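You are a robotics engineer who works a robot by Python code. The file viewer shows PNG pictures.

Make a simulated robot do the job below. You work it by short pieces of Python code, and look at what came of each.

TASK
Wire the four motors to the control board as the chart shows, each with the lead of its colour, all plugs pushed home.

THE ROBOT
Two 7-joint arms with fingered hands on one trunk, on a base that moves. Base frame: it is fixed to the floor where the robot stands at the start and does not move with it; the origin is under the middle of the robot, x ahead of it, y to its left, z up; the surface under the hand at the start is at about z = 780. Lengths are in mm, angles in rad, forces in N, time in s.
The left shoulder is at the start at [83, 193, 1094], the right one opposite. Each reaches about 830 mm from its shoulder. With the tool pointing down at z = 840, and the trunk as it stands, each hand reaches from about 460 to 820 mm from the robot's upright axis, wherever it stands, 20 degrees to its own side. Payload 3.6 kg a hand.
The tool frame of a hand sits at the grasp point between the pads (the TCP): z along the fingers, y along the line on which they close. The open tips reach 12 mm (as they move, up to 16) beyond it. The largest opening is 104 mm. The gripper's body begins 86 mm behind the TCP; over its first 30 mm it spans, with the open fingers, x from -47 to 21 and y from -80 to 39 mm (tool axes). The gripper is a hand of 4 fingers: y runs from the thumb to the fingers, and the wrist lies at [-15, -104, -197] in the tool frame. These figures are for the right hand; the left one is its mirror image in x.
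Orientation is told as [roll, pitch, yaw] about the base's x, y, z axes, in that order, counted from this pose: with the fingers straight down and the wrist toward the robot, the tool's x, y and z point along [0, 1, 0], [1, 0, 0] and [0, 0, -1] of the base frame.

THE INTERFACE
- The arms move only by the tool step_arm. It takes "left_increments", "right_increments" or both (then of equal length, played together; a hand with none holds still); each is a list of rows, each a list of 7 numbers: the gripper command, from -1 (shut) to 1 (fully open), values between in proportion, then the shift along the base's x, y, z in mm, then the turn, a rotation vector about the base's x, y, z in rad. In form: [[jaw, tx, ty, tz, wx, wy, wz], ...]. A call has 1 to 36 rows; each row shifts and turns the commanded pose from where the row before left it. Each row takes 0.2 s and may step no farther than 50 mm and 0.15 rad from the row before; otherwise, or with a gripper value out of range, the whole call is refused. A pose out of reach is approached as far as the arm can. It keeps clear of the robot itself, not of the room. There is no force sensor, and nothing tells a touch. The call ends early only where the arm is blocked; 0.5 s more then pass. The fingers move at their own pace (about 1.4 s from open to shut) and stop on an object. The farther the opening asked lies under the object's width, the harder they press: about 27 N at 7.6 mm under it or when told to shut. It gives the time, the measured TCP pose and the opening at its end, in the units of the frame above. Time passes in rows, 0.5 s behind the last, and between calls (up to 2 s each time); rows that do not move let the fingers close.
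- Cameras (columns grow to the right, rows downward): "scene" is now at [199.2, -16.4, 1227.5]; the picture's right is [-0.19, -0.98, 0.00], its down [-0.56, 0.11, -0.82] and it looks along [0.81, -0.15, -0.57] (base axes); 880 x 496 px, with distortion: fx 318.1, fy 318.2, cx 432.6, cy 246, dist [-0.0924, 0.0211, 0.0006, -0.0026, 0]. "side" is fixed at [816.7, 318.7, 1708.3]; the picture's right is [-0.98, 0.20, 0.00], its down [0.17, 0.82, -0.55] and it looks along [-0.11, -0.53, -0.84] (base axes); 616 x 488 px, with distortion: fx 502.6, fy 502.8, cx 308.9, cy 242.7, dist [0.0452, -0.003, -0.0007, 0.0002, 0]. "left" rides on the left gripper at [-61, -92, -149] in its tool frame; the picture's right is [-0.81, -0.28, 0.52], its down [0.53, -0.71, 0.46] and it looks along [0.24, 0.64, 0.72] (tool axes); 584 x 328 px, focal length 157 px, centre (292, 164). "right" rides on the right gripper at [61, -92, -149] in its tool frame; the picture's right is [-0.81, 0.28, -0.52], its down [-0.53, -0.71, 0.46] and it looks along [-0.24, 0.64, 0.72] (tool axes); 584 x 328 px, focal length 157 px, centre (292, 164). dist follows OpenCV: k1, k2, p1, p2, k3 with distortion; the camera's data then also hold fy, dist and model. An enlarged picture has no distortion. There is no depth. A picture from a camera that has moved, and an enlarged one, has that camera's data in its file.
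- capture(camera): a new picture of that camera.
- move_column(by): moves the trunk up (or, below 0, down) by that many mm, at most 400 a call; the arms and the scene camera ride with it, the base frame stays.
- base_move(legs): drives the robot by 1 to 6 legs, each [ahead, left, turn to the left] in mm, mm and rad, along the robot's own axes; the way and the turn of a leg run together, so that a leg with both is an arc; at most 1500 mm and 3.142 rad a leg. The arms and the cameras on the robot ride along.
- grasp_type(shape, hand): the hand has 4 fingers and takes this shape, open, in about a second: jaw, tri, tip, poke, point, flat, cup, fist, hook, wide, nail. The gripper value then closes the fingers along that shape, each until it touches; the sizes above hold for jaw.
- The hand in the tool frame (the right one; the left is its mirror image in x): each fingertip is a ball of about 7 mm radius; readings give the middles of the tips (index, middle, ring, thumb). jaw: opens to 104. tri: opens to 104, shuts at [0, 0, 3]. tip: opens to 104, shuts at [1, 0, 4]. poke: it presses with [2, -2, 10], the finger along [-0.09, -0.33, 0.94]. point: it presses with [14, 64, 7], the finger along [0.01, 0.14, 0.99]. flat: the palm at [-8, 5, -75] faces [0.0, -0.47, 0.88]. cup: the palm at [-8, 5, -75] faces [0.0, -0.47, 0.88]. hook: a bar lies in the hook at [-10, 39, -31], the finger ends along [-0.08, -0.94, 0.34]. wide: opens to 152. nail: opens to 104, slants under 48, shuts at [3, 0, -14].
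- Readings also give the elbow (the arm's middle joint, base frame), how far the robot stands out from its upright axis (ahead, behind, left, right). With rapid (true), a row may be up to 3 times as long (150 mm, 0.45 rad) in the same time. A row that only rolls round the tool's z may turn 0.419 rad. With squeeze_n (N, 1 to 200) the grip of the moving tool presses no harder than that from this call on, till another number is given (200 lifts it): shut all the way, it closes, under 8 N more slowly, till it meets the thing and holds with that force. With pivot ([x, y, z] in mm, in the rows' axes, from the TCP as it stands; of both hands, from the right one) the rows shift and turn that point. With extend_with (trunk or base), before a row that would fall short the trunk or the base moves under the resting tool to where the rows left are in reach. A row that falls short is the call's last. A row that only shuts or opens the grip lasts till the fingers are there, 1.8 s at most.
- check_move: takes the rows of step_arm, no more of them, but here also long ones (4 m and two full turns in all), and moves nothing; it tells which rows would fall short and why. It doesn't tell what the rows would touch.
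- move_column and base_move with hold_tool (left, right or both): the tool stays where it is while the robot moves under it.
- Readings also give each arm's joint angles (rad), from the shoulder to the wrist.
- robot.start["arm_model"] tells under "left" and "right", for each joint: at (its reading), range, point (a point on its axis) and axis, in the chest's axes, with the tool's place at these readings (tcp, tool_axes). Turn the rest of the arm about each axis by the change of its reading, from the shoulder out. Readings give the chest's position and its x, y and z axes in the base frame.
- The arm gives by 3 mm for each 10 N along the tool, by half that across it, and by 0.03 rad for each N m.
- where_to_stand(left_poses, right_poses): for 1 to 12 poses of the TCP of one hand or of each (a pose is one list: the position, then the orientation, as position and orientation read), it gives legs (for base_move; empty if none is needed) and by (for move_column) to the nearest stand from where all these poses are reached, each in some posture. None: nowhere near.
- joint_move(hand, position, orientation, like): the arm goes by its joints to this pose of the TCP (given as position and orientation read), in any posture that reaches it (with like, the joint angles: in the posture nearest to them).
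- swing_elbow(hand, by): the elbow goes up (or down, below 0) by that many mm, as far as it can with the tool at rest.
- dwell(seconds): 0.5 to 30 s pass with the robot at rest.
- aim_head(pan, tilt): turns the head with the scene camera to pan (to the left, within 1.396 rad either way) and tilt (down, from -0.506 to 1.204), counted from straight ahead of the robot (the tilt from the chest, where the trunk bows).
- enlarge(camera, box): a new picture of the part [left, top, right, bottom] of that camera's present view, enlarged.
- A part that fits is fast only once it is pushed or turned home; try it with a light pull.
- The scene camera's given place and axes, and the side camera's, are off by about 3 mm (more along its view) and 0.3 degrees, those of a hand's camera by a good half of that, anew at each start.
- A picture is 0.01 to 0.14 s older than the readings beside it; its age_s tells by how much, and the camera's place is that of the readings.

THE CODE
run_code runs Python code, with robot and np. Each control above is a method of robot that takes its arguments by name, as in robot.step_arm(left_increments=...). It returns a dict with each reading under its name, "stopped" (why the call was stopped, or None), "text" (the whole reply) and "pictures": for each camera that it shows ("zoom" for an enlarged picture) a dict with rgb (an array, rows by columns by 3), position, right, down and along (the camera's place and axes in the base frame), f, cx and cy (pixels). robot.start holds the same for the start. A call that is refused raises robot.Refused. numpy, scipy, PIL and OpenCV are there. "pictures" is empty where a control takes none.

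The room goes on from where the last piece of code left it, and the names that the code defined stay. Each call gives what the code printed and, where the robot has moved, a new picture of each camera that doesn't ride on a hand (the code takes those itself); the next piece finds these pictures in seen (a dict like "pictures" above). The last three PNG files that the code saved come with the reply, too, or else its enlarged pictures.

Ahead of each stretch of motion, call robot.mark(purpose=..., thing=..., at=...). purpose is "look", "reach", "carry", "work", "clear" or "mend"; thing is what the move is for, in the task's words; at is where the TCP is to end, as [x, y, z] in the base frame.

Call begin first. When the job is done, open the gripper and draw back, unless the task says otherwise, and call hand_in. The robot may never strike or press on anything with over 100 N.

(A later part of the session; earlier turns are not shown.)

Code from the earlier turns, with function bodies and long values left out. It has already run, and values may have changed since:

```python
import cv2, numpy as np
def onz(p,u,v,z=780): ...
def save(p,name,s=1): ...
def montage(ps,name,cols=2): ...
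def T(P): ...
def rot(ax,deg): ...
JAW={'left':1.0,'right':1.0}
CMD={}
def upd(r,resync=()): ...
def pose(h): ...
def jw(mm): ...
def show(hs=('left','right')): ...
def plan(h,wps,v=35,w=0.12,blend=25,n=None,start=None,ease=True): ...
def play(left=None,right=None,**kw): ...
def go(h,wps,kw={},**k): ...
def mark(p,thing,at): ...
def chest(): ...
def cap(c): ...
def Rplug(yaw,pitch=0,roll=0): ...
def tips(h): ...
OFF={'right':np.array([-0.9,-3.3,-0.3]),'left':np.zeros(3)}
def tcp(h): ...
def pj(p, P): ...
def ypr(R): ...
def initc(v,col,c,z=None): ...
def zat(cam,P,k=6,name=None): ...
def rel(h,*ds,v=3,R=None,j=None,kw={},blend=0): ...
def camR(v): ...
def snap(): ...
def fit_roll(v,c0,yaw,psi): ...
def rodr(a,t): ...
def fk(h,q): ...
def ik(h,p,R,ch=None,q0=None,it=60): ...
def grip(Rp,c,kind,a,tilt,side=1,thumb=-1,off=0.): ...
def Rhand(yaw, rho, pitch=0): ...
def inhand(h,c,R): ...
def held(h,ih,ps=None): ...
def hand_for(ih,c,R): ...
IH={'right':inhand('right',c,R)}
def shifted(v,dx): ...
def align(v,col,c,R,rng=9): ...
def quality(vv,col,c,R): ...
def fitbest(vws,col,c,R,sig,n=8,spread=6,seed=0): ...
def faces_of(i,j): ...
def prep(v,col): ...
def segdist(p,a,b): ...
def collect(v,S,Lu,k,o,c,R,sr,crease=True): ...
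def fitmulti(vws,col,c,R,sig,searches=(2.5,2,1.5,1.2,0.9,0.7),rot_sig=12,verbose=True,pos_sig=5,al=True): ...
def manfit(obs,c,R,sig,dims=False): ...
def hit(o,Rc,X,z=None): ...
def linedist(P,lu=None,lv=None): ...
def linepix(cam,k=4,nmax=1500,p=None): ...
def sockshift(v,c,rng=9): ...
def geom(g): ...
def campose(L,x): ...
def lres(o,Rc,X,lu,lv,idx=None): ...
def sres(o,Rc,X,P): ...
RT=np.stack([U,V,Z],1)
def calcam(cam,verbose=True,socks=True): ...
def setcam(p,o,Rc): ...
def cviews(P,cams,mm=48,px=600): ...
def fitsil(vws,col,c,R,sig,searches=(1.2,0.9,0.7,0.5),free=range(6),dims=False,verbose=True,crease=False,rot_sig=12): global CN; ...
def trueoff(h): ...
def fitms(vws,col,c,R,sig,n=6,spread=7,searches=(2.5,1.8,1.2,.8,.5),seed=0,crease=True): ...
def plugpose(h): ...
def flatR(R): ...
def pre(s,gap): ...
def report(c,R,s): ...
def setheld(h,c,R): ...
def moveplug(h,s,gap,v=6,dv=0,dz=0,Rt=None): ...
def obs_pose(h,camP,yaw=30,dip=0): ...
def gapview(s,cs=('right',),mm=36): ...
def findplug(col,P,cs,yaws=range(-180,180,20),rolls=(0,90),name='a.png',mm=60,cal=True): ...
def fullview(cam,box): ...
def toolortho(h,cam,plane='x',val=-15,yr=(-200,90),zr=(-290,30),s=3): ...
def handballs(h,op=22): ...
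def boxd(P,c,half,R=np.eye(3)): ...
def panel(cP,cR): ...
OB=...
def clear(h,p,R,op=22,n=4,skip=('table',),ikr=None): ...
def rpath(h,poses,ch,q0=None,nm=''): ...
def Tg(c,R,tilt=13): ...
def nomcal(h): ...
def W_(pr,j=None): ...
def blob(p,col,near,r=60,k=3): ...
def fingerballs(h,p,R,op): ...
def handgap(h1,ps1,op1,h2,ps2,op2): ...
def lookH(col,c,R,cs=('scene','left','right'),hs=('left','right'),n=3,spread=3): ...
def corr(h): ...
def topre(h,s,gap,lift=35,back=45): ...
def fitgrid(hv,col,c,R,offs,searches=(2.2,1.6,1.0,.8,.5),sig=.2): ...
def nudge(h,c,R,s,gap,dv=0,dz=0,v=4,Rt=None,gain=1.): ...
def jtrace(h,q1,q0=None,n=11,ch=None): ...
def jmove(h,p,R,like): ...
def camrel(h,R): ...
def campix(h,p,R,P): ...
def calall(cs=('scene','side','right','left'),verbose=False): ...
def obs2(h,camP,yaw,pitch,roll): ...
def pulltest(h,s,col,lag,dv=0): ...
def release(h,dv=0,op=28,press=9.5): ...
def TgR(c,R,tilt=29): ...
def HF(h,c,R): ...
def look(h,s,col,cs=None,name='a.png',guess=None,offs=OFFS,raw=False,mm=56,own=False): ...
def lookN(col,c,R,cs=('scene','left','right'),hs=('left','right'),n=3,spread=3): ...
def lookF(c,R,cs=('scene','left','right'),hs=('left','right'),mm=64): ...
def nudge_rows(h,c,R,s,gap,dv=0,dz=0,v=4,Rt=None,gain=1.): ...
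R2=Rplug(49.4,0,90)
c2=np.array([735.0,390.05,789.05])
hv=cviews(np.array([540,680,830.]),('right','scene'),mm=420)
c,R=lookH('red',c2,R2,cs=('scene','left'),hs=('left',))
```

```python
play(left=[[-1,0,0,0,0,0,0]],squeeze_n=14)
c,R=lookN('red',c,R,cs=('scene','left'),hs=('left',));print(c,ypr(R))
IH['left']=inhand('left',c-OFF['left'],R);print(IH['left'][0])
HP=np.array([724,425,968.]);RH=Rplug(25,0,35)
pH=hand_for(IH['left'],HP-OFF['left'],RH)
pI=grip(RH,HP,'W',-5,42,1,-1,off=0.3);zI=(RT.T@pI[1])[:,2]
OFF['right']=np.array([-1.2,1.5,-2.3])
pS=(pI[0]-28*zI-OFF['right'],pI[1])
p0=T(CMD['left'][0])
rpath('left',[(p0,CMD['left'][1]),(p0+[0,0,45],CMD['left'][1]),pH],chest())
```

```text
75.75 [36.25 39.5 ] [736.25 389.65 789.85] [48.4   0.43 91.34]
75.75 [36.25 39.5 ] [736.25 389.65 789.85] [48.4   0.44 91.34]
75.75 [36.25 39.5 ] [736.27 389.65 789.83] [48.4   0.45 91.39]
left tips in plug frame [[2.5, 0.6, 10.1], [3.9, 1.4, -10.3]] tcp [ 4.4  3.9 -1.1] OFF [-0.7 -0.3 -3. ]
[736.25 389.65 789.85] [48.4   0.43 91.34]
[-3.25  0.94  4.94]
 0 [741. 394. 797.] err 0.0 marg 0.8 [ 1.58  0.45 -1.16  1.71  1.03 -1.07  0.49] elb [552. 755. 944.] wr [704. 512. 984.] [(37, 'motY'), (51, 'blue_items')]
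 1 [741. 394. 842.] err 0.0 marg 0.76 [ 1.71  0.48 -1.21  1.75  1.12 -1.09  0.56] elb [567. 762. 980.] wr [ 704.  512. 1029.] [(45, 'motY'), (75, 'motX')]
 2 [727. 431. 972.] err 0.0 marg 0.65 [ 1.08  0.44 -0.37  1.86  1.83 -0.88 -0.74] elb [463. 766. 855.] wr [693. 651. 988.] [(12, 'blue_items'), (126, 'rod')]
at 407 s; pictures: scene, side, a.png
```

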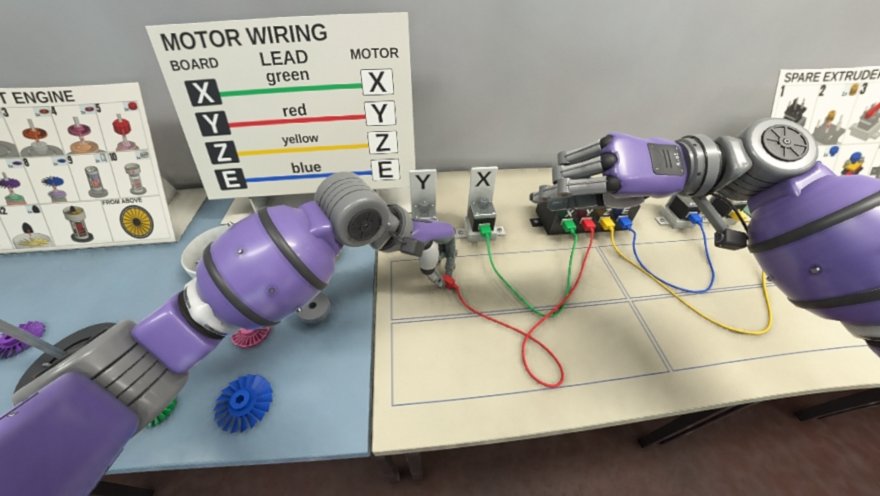

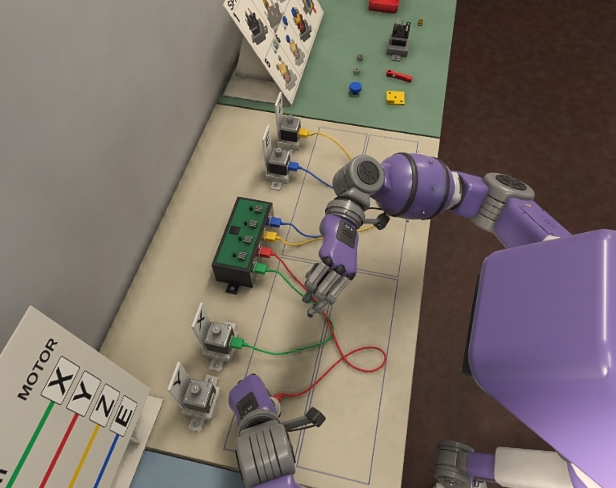

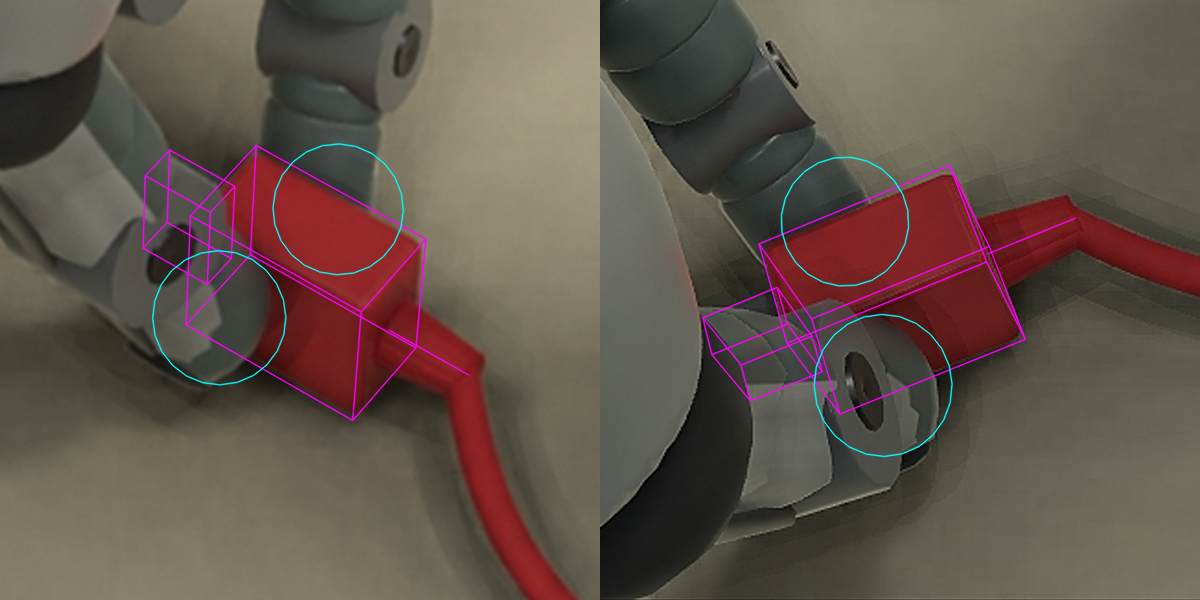

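```python
mark('carry','red lead plug for motor Y',pH[0])
L=plan('left',[(p0+[0,0,50],None,None),(*pH,None)],v=22,w=0.09,blend=25)
Rr=plan('right',[(pI[0]-90*zI,pI[1],None),(*pS,jw(29))],v=22,blend=30)
print(len(L),len(Rr))
pad=[[JAW['right'],0,0,0,0,0,0]]*(len(L)+2-len(Rr))
play(left=L,right=pad+Rr)
show()
c,R=plugpose('left')
c,R=lookN('red',c,R)
print(c,ypr(R))
```

```text
17 9
left T [727.88 430.85 971.1 ] rpy [-16.16 -56.26 -63.03] w 9.4 err [ 0.81  0.19 -1.26] [ 0.09 -0.04  0.02] elbow [469.01 789.8  873.1 ] q [ 1.13  0.54 -0.48  1.85  1.94 -0.77 -0.8 ]
right T [707.88 402.61 988.9 ] rpy [-42.06 -35.07 115.22] w 28.4 err [ 0.69  2.66 -1.  ] [ 0.08 -0.01  0.19] elbow [460.86  36.4  941.1 ] q [ 1.27  0.84 -0.52  1.97  2.09 -0.91 -1.41]
base [219.51 447.24] 0.17 chest [ 283.72  448.93 1103.9 ] t 411.1
74.5 [17.75 31.75 25.  ] [722.5  423.25 966.69] [26.32 -2.46 36.08]
74.5 [17.75 31.75 25.  ] [722.51 423.25 966.69] [26.37 -2.48 36.07]
74.5 [17.75 31.75 25.  ] [722.5  423.25 966.69] [26.34 -2.47 36.08]
left tips in plug frame [[5.4, 1.5, 9.8], [6.7, 1.6, -10.8]] tcp [ 7.4  4.3 -1.8] OFF [-0.7 -0.3 -3. ]
right tips in plug frame [[-18.7, 24.7, 19.5], [-20.9, -17.4, 21.7]] tcp [-21.8   4.1  22.8] OFF [-1.2  1.5 -2.3]
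[722.5  423.25 966.69] [26.32 -2.46 36.08]
at 411 s; pictures: scene, side, a.png
```

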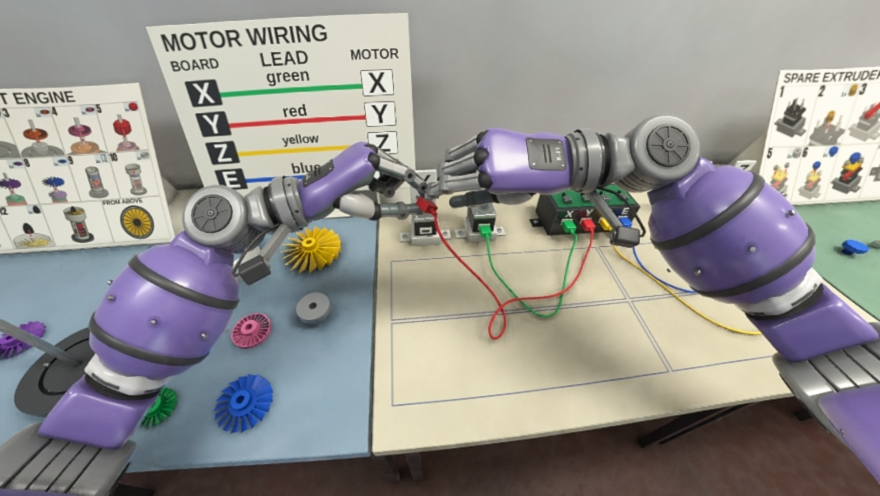

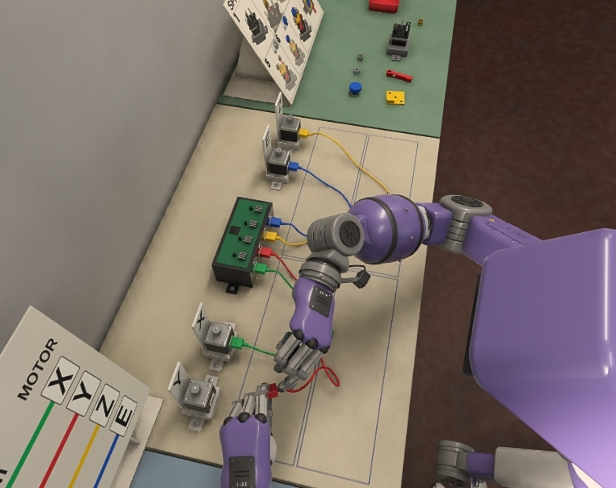

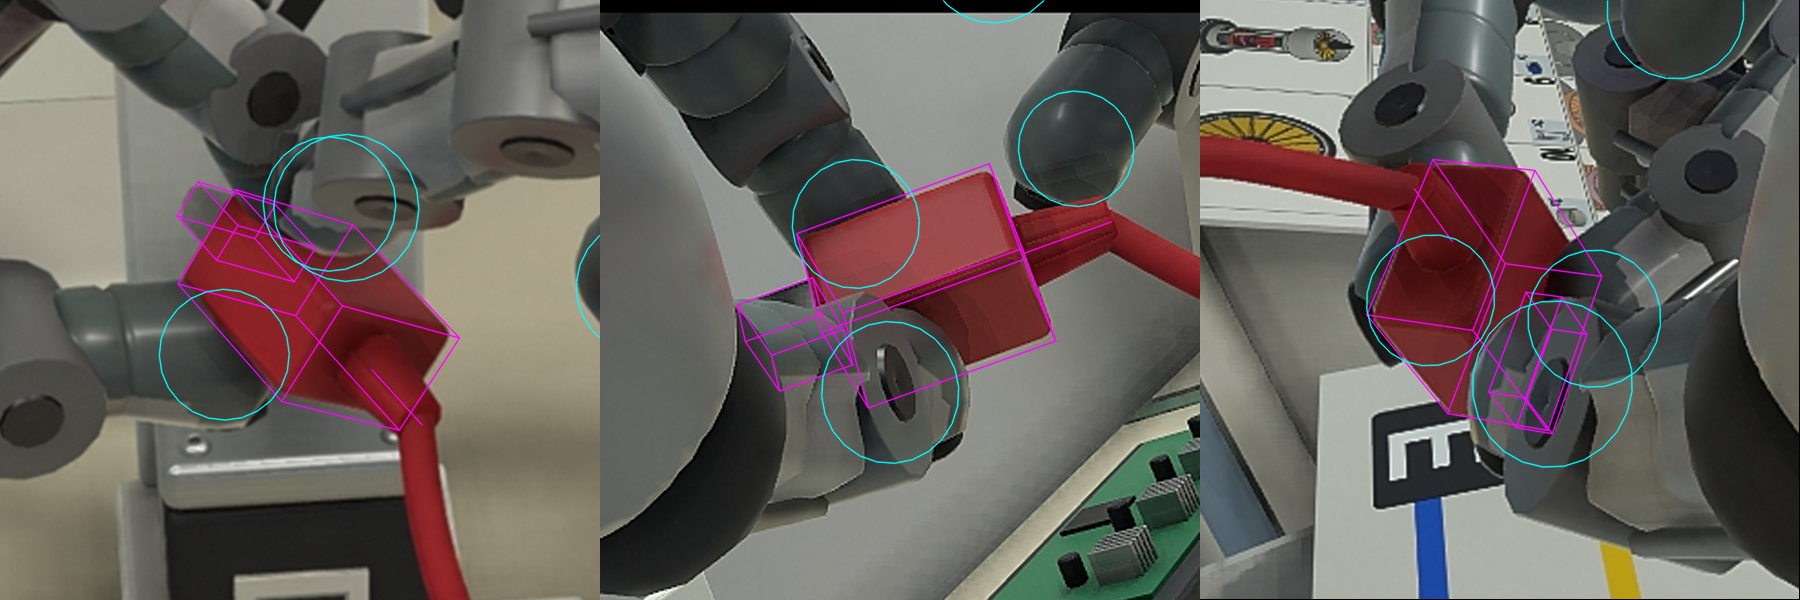

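```python
cH,RHm=c.copy(),R.copy()
pI=grip(RHm,cH,'W',-5,42,1,-1,off=0.3)
print(handgap('left',(tcp('left'),pose('left')[1]),8,'right',pI,29),corr('right'))
mark('reach','red lead plug for motor Y',pI[0])
go('right',[(pI[0]+corr('right'),pI[1],None)],v=8,w=0.05)
nomcal('right');nomcal('left');calall(('scene',));lookF(cH,RHm)
```

```text
(np.float64(7.4), 1, 0) [ 0.51 -4.16  3.3 ]
left tips in plug frame [[6.5, 1.4, 9.3], [6.8, 1.6, -10.8]] tcp [ 7.5  4.3 -1.8] OFF [-0.7 -0.3 -3. ]
right tips in plug frame [[-7.6, 21.0, 1.1], [-8.1, -21.2, 2.7]] tcp [-9.9  0.2  4.1] OFF [-1.2  1.5 -2.3]
at 413 s; pictures: scene, side, a.png
```

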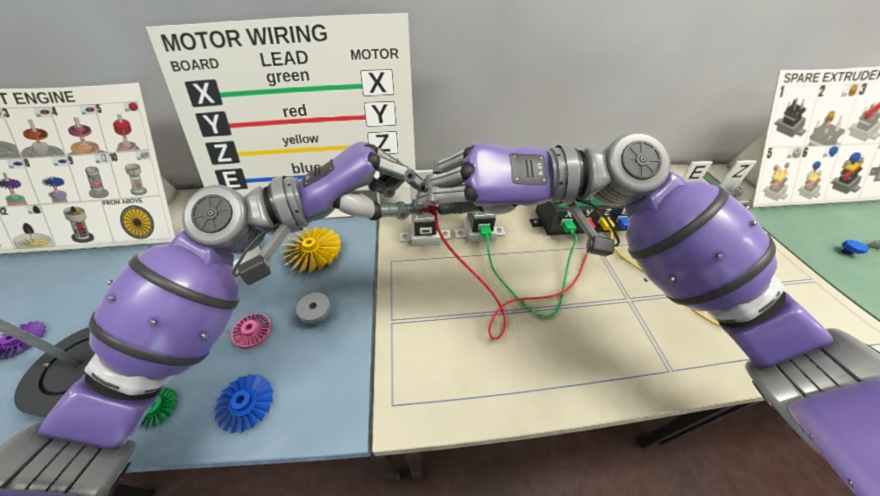

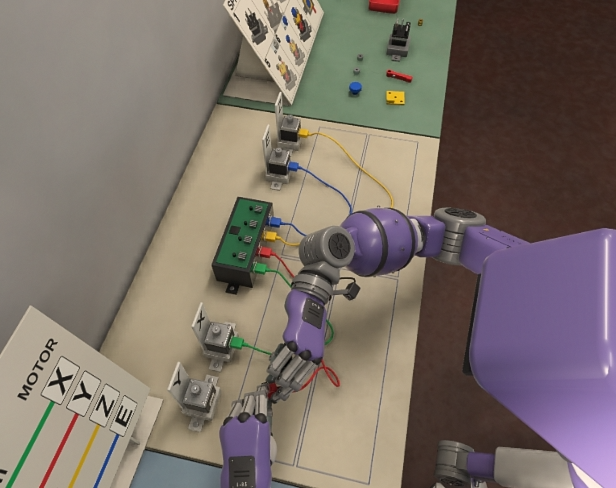

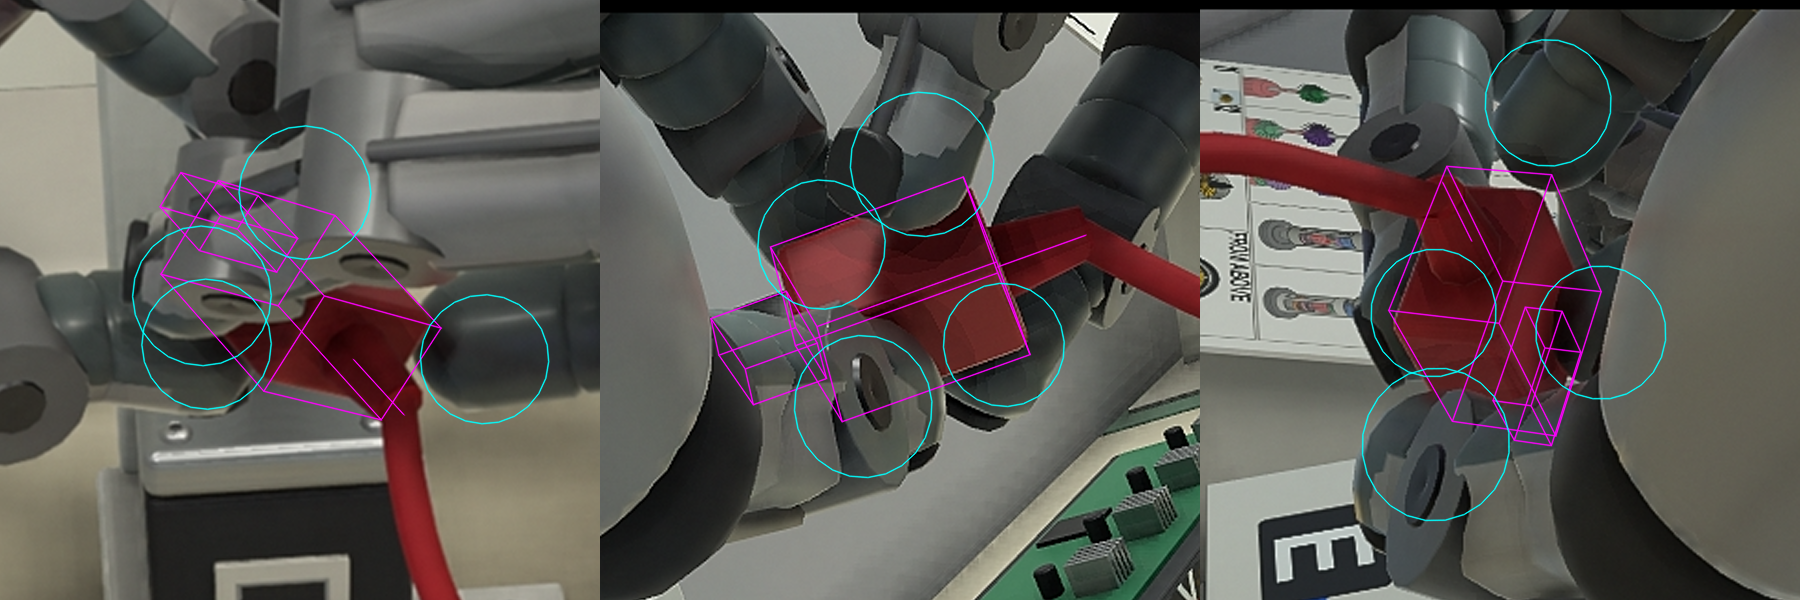

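```python
rel('right',RHm@np.array([2.0,0,-1.6]),v=3)
nomcal('right');nomcal('left');lookF(cH,RHm)
t=((tips('right')[[0,3]]+OFF['right']-cH)@RHm).mean(0);print(t)
if -7.2<t[0]<-3.5 and abs(t[2])<1.8:
    play(right=[[-1,0,0,0,0,0,0]],squeeze_n=200)
    zl=(RT.T@CMD['left'][1])[:,2]
    mark('clear','red lead plug for motor Y',T(CMD['left'][0])-45*zl)
    play(left=[[jw(24),0,0,0,0,0,0]])
    rel('left',-45*zl,v=15)
    c,R=lookN('red',cH,RHm,hs=('right',));print(c,ypr(R));show()
```

```text
left tips in plug frame [[6.6, 1.3, 9.2], [6.9, 1.5, -10.9]] tcp [ 7.6  4.2 -1.8] OFF [-0.7 -0.3 -3. ]
right tips in plug frame [[-4.8, 19.5, -0.2], [-5.4, -22.7, 1.5]] tcp [-7.1 -1.3  2.8] OFF [-1.2  1.5 -2.3]
[-5.07 -1.63  0.64]
58.5 [ 0.25 36.   22.25] [723.63 421.72 964.55] [29.25 -1.75 32.19]
58.5 [ 0.25 36.   22.25] [723.63 421.73 964.55] [29.26 -1.75 32.18]
58.25 [ 0.   36.   22.25] [723.64 421.76 964.57] [29.23 -1.74 32.17]
right tips in plug frame [[-4.6, 14.4, 0.3], [-5.7, -12.2, 1.1]] tcp [-7.5  1.4  3.3] OFF [-1.2  1.5 -2.3]
[723.63 421.72 964.55] [29.25 -1.75 32.19]
left T [722.37 469.36 995.4 ] rpy [-16.04 -56.26 -63.09] w 23.3 err [ 0.4   0.94 -0.91] [ 0.12 -0.1   0.06] elbow [459.17 821.56 888.8 ] q [ 1.14  0.63 -0.41  1.89  2.03 -0.81 -0.77]
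right T [718.43 415.99 970.2 ] rpy [-44.98 -35.7  117.91] w 11.7 err [ 0.03  0.18 -0.79] [-0.33 -0.12 -0.16] elbow [464.59  51.55 923.2 ] q [ 1.24  0.76 -0.53  1.91  2.08 -0.92 -1.51]
base [219.51 447.24] 0.17 chest [ 283.14  449.98 1102.7 ] t 417.9
at 418 s; pictures: scene, side, a.png
```

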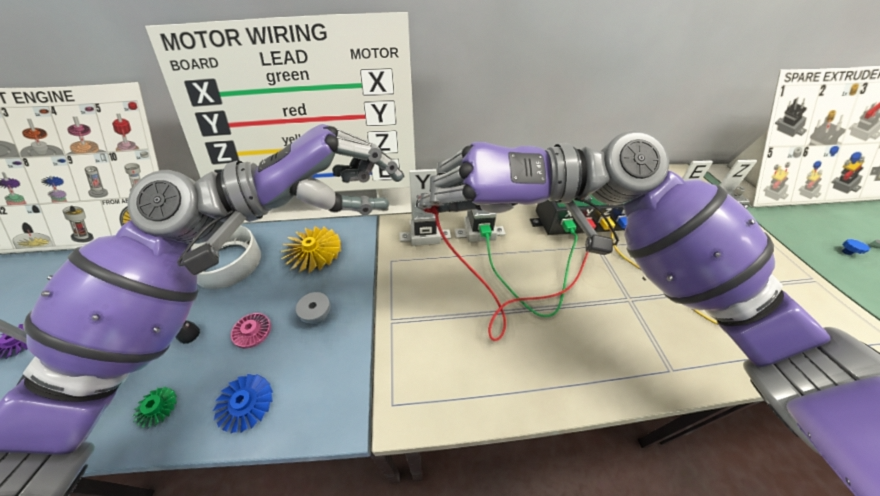

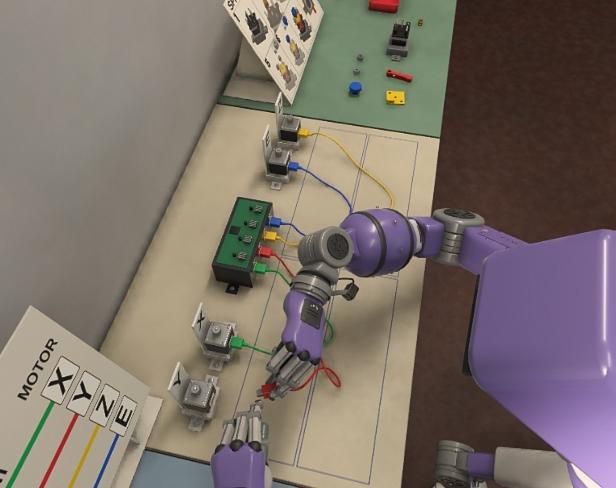

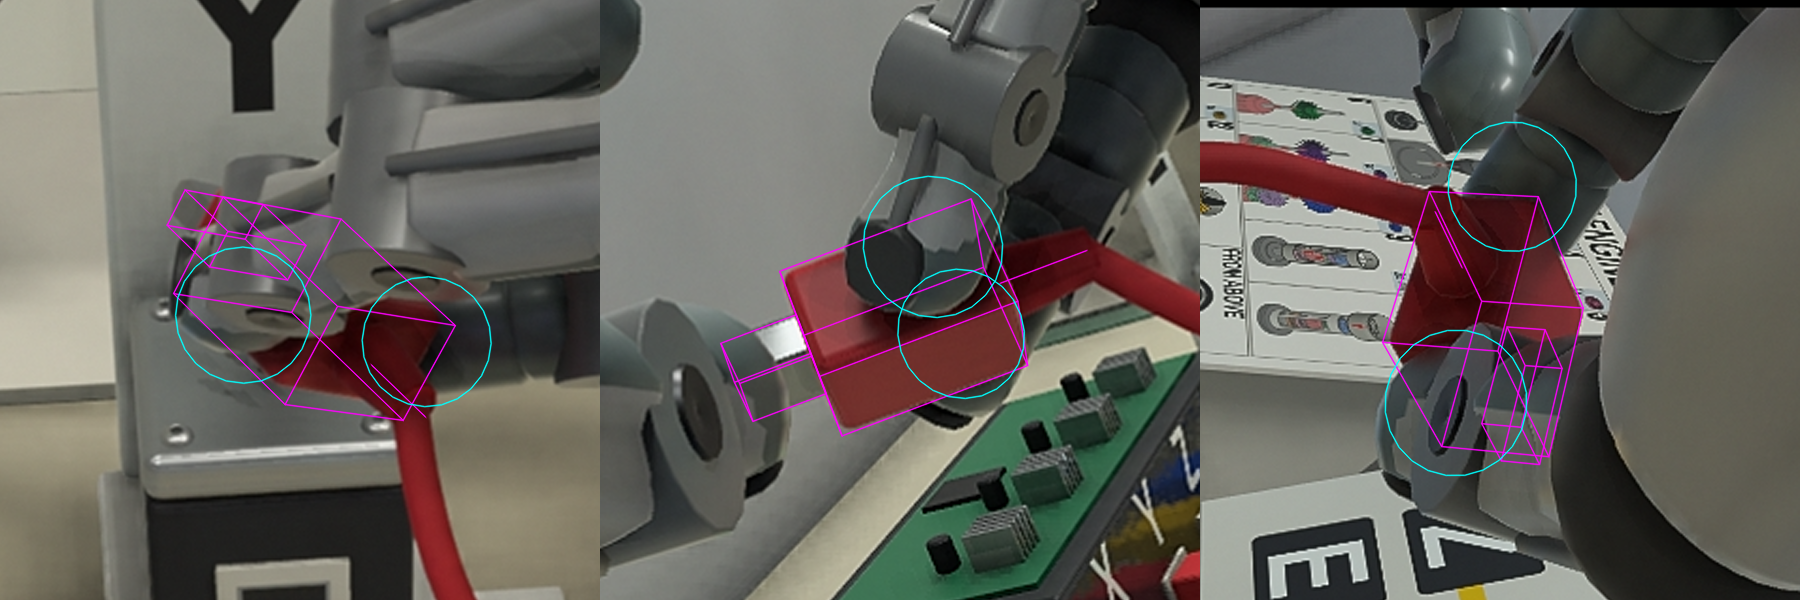

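```python
IH['right']=inhand('right',c-OFF['right'],R)
p=seen['scene']
print('rod foot',T(onz(p,70,358,792)))
OB['rod']=(np.array([618,885,852.]),np.array([15,45,72.]),np.eye(3))
for cam in([695,708,905],[705,700,905]):
    ob=obs2('left',cam,25,-60,35)
    rpath('left',[(T(CMD['left'][0]),CMD['left'][1]),ob],chest())
    ph=hand_for(IH['right'],pre('mY',-8),np.eye(3))
    print(handgap('left',ob,24,'right',ph,18))
wp=topre('right','mY',12,lift=45,back=40);print([w[0] for w in wp])
rpath('right',[(T(CMD['right'][0]),CMD['right'][1]),(wp[0][0],wp[0][1]),(wp[2][0],wp[0][1])],chest())
```

```text
rod foot [639.47 950.72 792.  ]
 0 [722. 468. 996.] err 0.0 marg 0.62 [ 1.07  0.46 -0.23  1.89  1.84 -1.   -0.68] elb [459. 774. 856.] wr [ 688.  689. 1012.] [(22, 'blue_items'), (34, 'rod')]
 1 [795. 552. 915.] err 0.0 marg 0.8 [ 1.08  0.52 -0.17  1.67  1.79 -1.21 -1.84] elb [456. 793. 866.] wr [718. 751. 982.] [(-12, 'rod'), (15, 'blue_items')]
(np.float64(73.6), 0, 40)
 0 [722. 468. 996.] err 0.0 marg 0.62 [ 1.07  0.46 -0.23  1.89  1.84 -1.   -0.68] elb [459. 774. 856.] wr [ 688.  689. 1012.] [(22, 'blue_items'), (34, 'rod')]
 1 [805. 544. 915.] err 0.0 marg 0.8 [ 1.11  0.5  -0.2   1.64  1.78 -1.2  -1.85] elb [465. 787. 868.] wr [728. 743. 982.] [(-4, 'rod'), (16, 'blue_items')]
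(np.float64(66.9), 0, 40)
[array([761.12, 419.79, 863.88]), array([787.12, 419.79, 818.88]), array([801.12, 419.79, 818.88])]
 0 [718. 416. 971.] err 0.0 marg 0.6 [ 1.13  0.58 -0.3   1.91  1.9  -1.12 -1.41] elb [464.  94. 880.] wr [ 686.  203. 1031.] [(145, 'motY'), (150, 'cbbX')]
 1 [761. 420. 864.] err 0.0 marg 0.39 [ 1.29  0.67 -0.83  2.12  0.77 -1.01 -0.66] elb [485.  82. 909.] wr [ 630.  311. 1009.] [(69, 'motY'), (81, 'blue_items')]
 2 [801. 420. 819.] err 0.0 marg 0.61 [ 1.3   0.63 -0.9   1.91  0.79 -0.84 -0.77] elb [490.  93. 904.] wr [670. 311. 964.] [(28, 'motY'), (66, 'blue_items')]
at 418 s; pictures: none, as the robot has not moved
```

```python
OB['rod']=(np.array([630,938,852.]),np.array([20,25,72.]),np.eye(3))
mark('carry','red lead plug to motor Y',wp[-1][0])
Rr=plan('right',wp,v=20,w=0.08,blend=20)
ob=obs2('left',[703,702,908],25,-60,35)
L=plan('left',[(T(CMD['left'][0])+[15,45,0],None,None),(*ob,None)],w=0.1)
print(len(L),len(Rr))
play(left=L,right=[[JAW['right'],0,0,0,0,0,0]]*1+Rr)
show()
c,R=look('right','mY','red',raw=True)
```

```text
14 15
left T [802.07 546.35 917.8 ] rpy [  56.38  -23.89 -116.08] w 23.3 err [-0.5   0.5   0.29] [ 0.38  0.12 -0.16] elbow [463.85 809.63 882.  ] q [ 1.13  0.59 -0.29  1.65  1.87 -1.12 -1.86]
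right T [800.58 421.44 818.4 ] rpy [-44.29  -3.21  88.  ] w 11.7 err [-0.54  1.64 -0.48] [-0.26 -0.07  0.11] elbow [493.39  91.72 915.1 ] q [ 1.33  0.64 -0.95  1.9   0.79 -0.82 -0.74]
base [219.51 447.24] 0.17 chest [ 283.14  449.98 1103.  ] t 421.4
left socket shift [-0.28 -0.28] 0.7
42.5 [15.75 26.75] [806.96 422.22 812.58] [-6.85  2.04  3.01]
42.25 [15.75 26.5 ] [806.96 422.23 812.57] [-6.67  1.78  3.56]
42.25 [15.75 26.5 ] [806.96 422.23 812.57] [-6.67  1.77  3.57]
tip - socket [-13.86   1.56  -3.66] yaw,pitch,roll [-6.85  2.04  3.01]
tcp [799.4  423.65 815.9 ] cmd-tcp [ 1.71 -3.86  2.98] OFF [-1.18  2.21 -2.5 ]
at 421 s; pictures: scene, side, a.png
```

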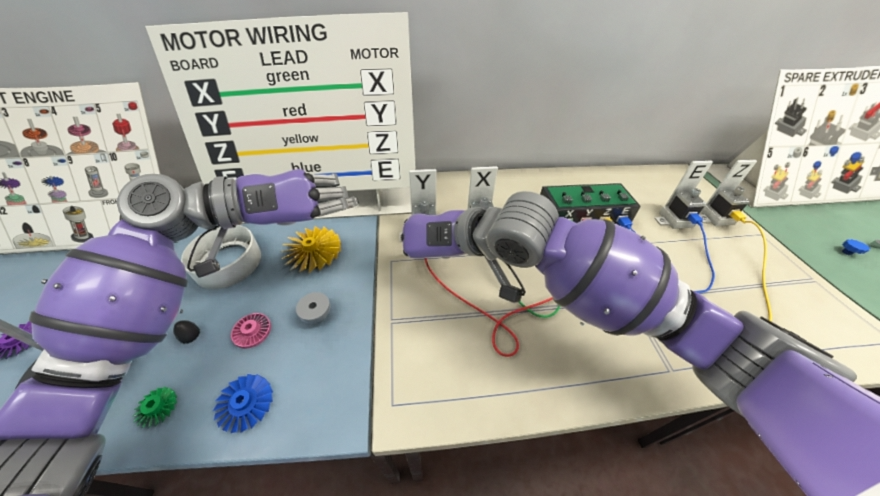

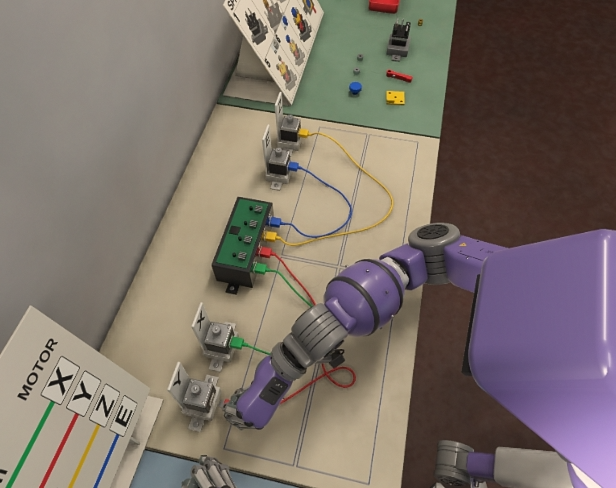

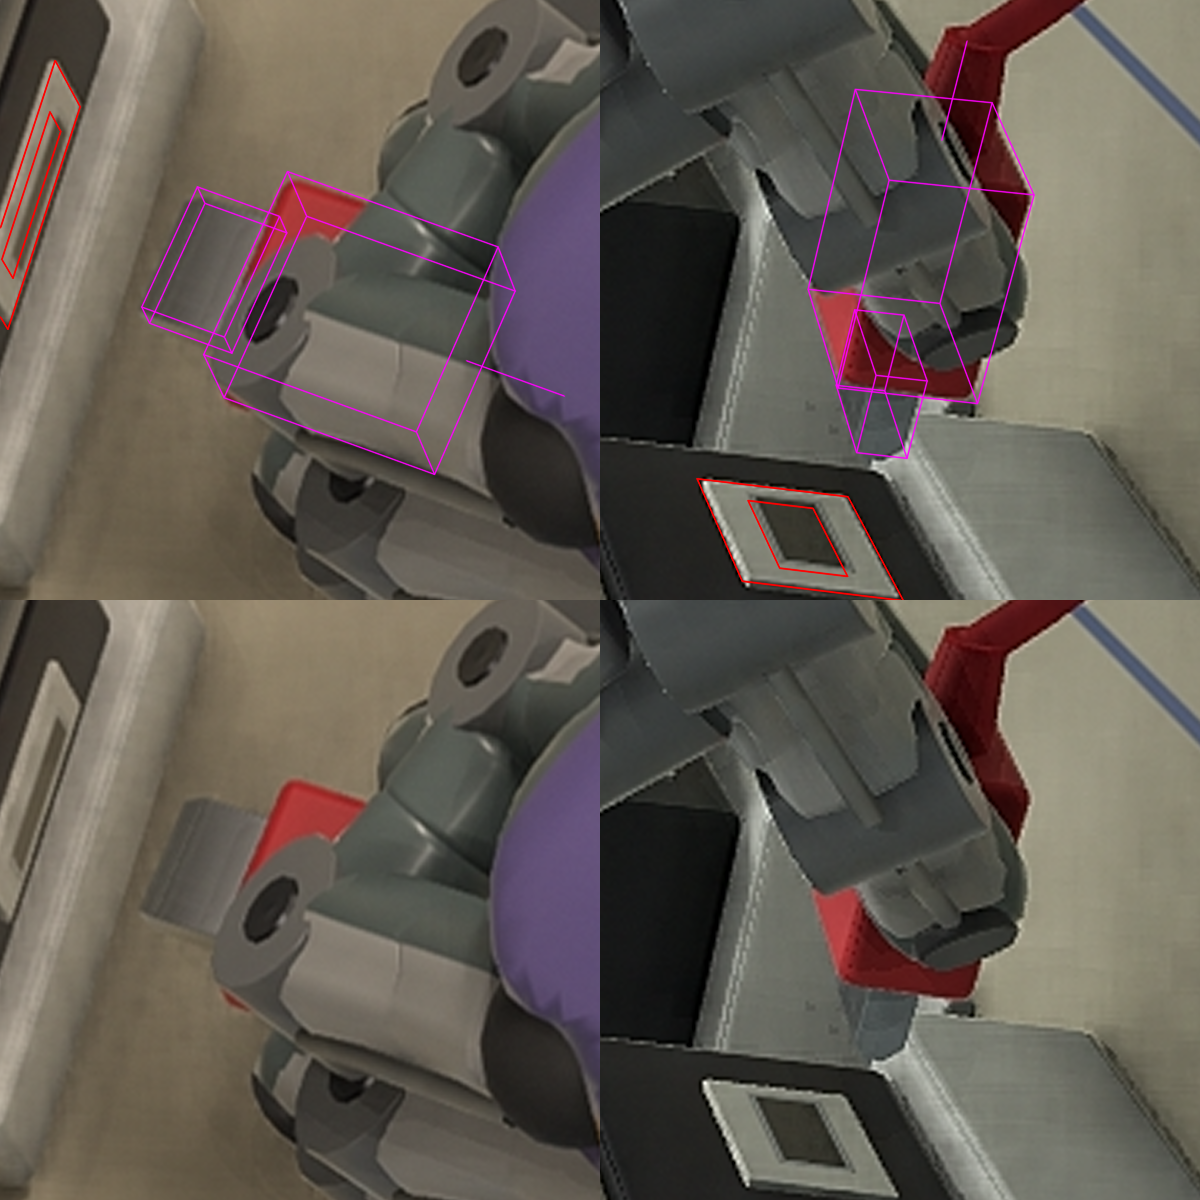

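```python
nudge('right',c,R,'mY',3.5)
c,R=look('right','mY','red',raw=True)
```

```text
left socket shift [-0.28 -0.09] 0.61
56.75 [27.75 29.  ] [817.08 417.25 815.49] [ 1.44 -2.37  2.47]
56.75 [27.75 29.  ] [817.08 417.25 815.49] [ 1.44 -2.37  2.47]
56.75 [27.75 29.  ] [817.08 417.25 815.49] [ 1.44 -2.37  2.47]
tip - socket [-3.61 -0.63  0.73] yaw,pitch,roll [ 1.44 -2.37  2.47]
tcp [809.31 417.97 818.53] cmd-tcp [ 1.79 -2.78  3.02] OFF [-1.86  1.1  -2.57]
at 423 s; pictures: scene, side, a.png
```

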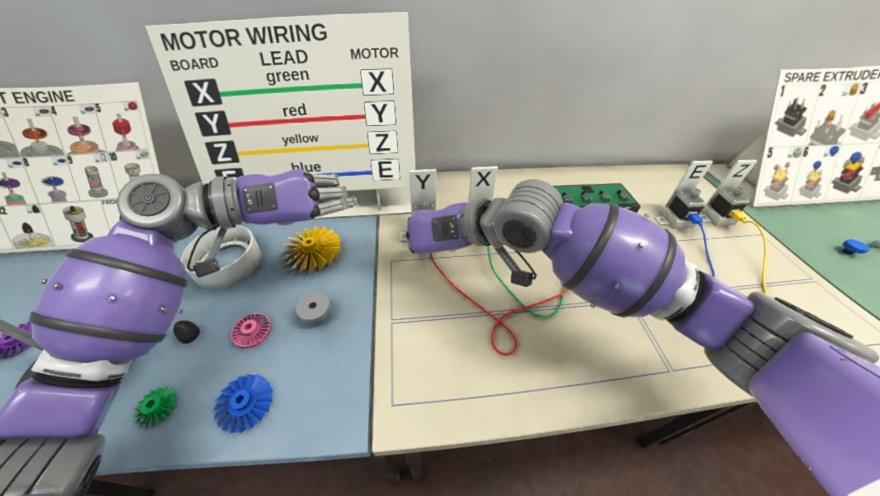

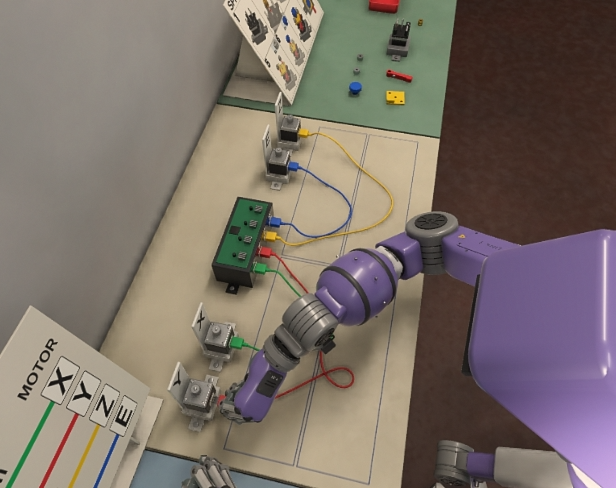

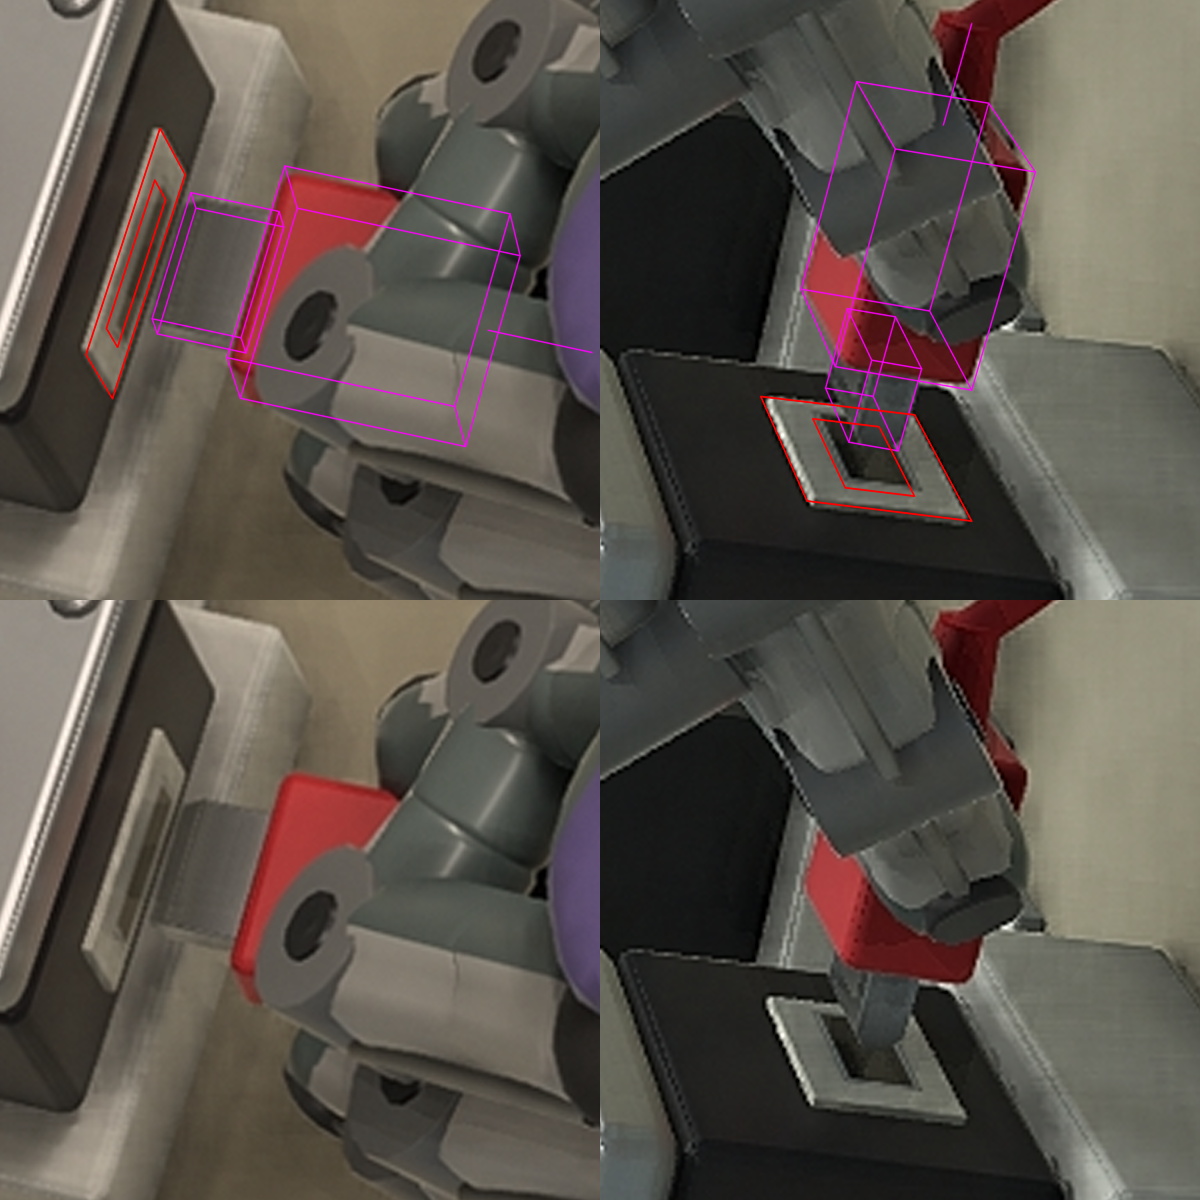

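```python
nudge('right',c,R,'mY',1.5,gain=0.85)
c,R=look('right','mY','red',raw=True)
```

```text
left socket shift [-0.09 -0.28] 0.49
48.0 [25. 23.] [819.55 417.83 814.76] [ 1.02 -0.8  -2.56]
48.0 [25. 23.] [819.55 417.83 814.76] [ 1.02 -0.8  -2.56]
48.0 [25. 23.] [819.55 417.83 814.76] [ 1.02 -0.8  -2.56]
tip - socket [-1.12 -0.19 -0.52] yaw,pitch,roll [ 1.02 -0.8  -2.56]
tcp [811.89 418.83 817.98] cmd-tcp [ 1.42 -2.24  3.86] OFF [-2.74  1.84 -2.42]
at 424 s; pictures: scene, side, a.png
```

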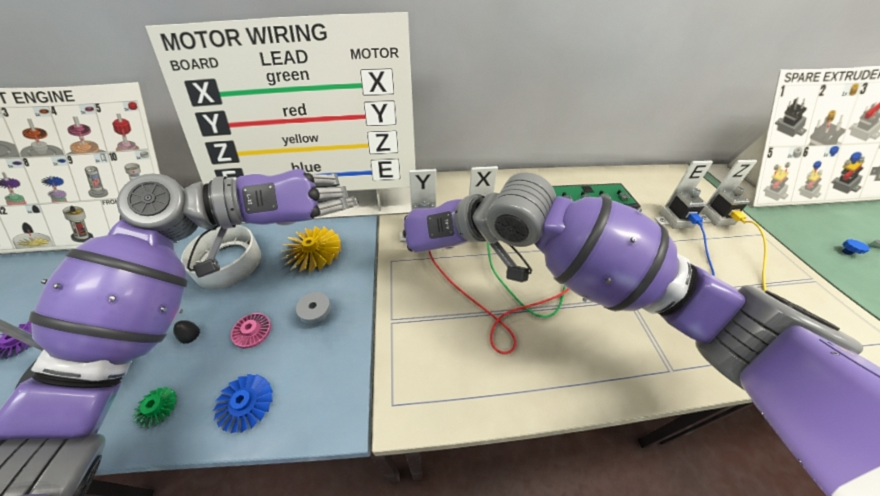

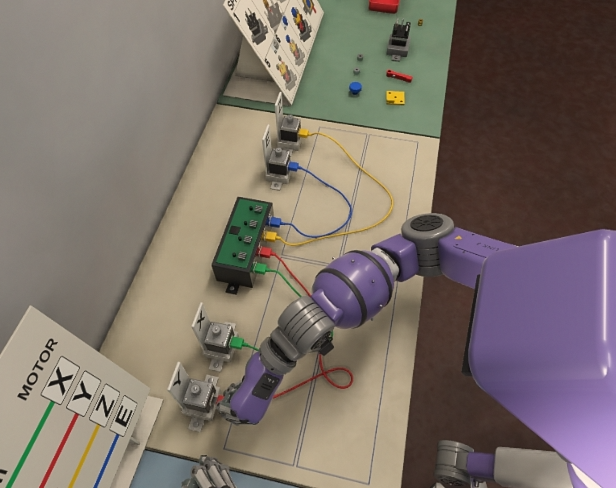

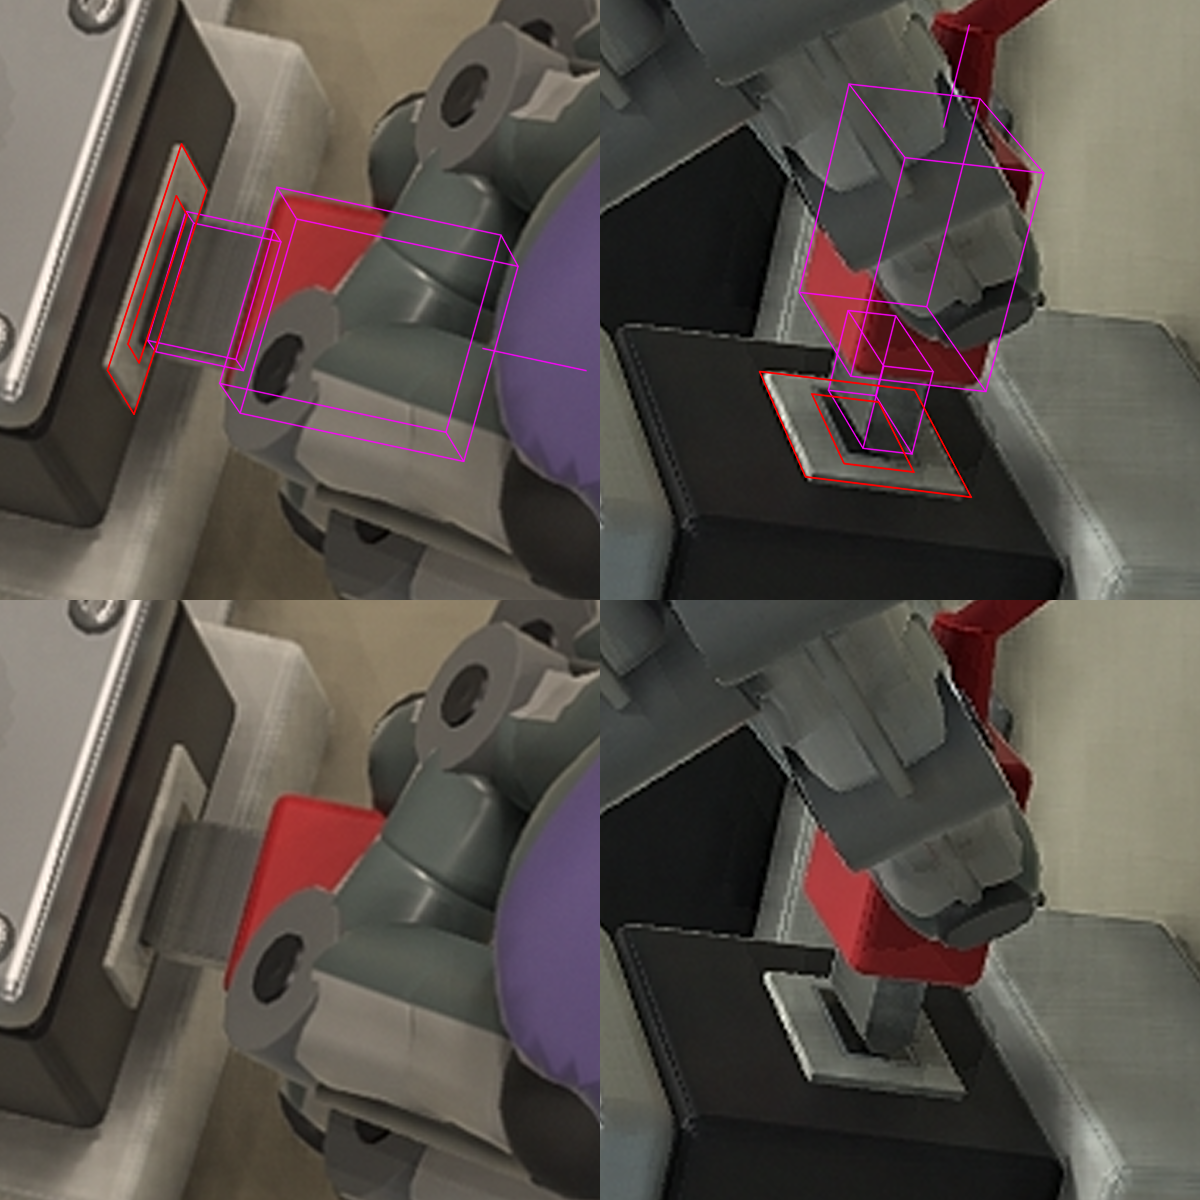

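```python
mark('work','red lead plug into motor Y',tcp('right')+[9.5,0,0])
IH['right']=inhand('right',c-OFF['right'],R)
Rn=RT@rot([1,0,0],1.0)@RT.T@CMD['right'][1];p0=T(CMD['right'][0])
go('right',[(p0+[0.6,0.1,0.55],Rn,None),(p0+[7.3,0,0.7],None,None)],v=2.2,w=0.02,blend=0)
c,R=look('right','mY','red',raw=True,guess=(pre('mY',-2.2),np.eye(3)))
```

```text
left socket shift [-0.19 -0.09] 0.42
45.0 [18.5 26.5] [822.13 418.26 816.08] [-0.4   1.79  1.83]
45.0 [18.5 26.5] [822.13 418.26 816.08] [-0.4   1.78  1.84]
45.0 [18.5 26.5] [822.13 418.26 816.08] [-0.39  1.78  1.83]
tip - socket [ 1.46 -0.24 -0.08] yaw,pitch,roll [-0.4   1.79  1.83]
tcp [815.99 419.46 819.88] cmd-tcp [ 4.62 -2.87  2.66] OFF [-2.74  1.84 -2.42]
at 426 s; pictures: scene, side, a.png
```

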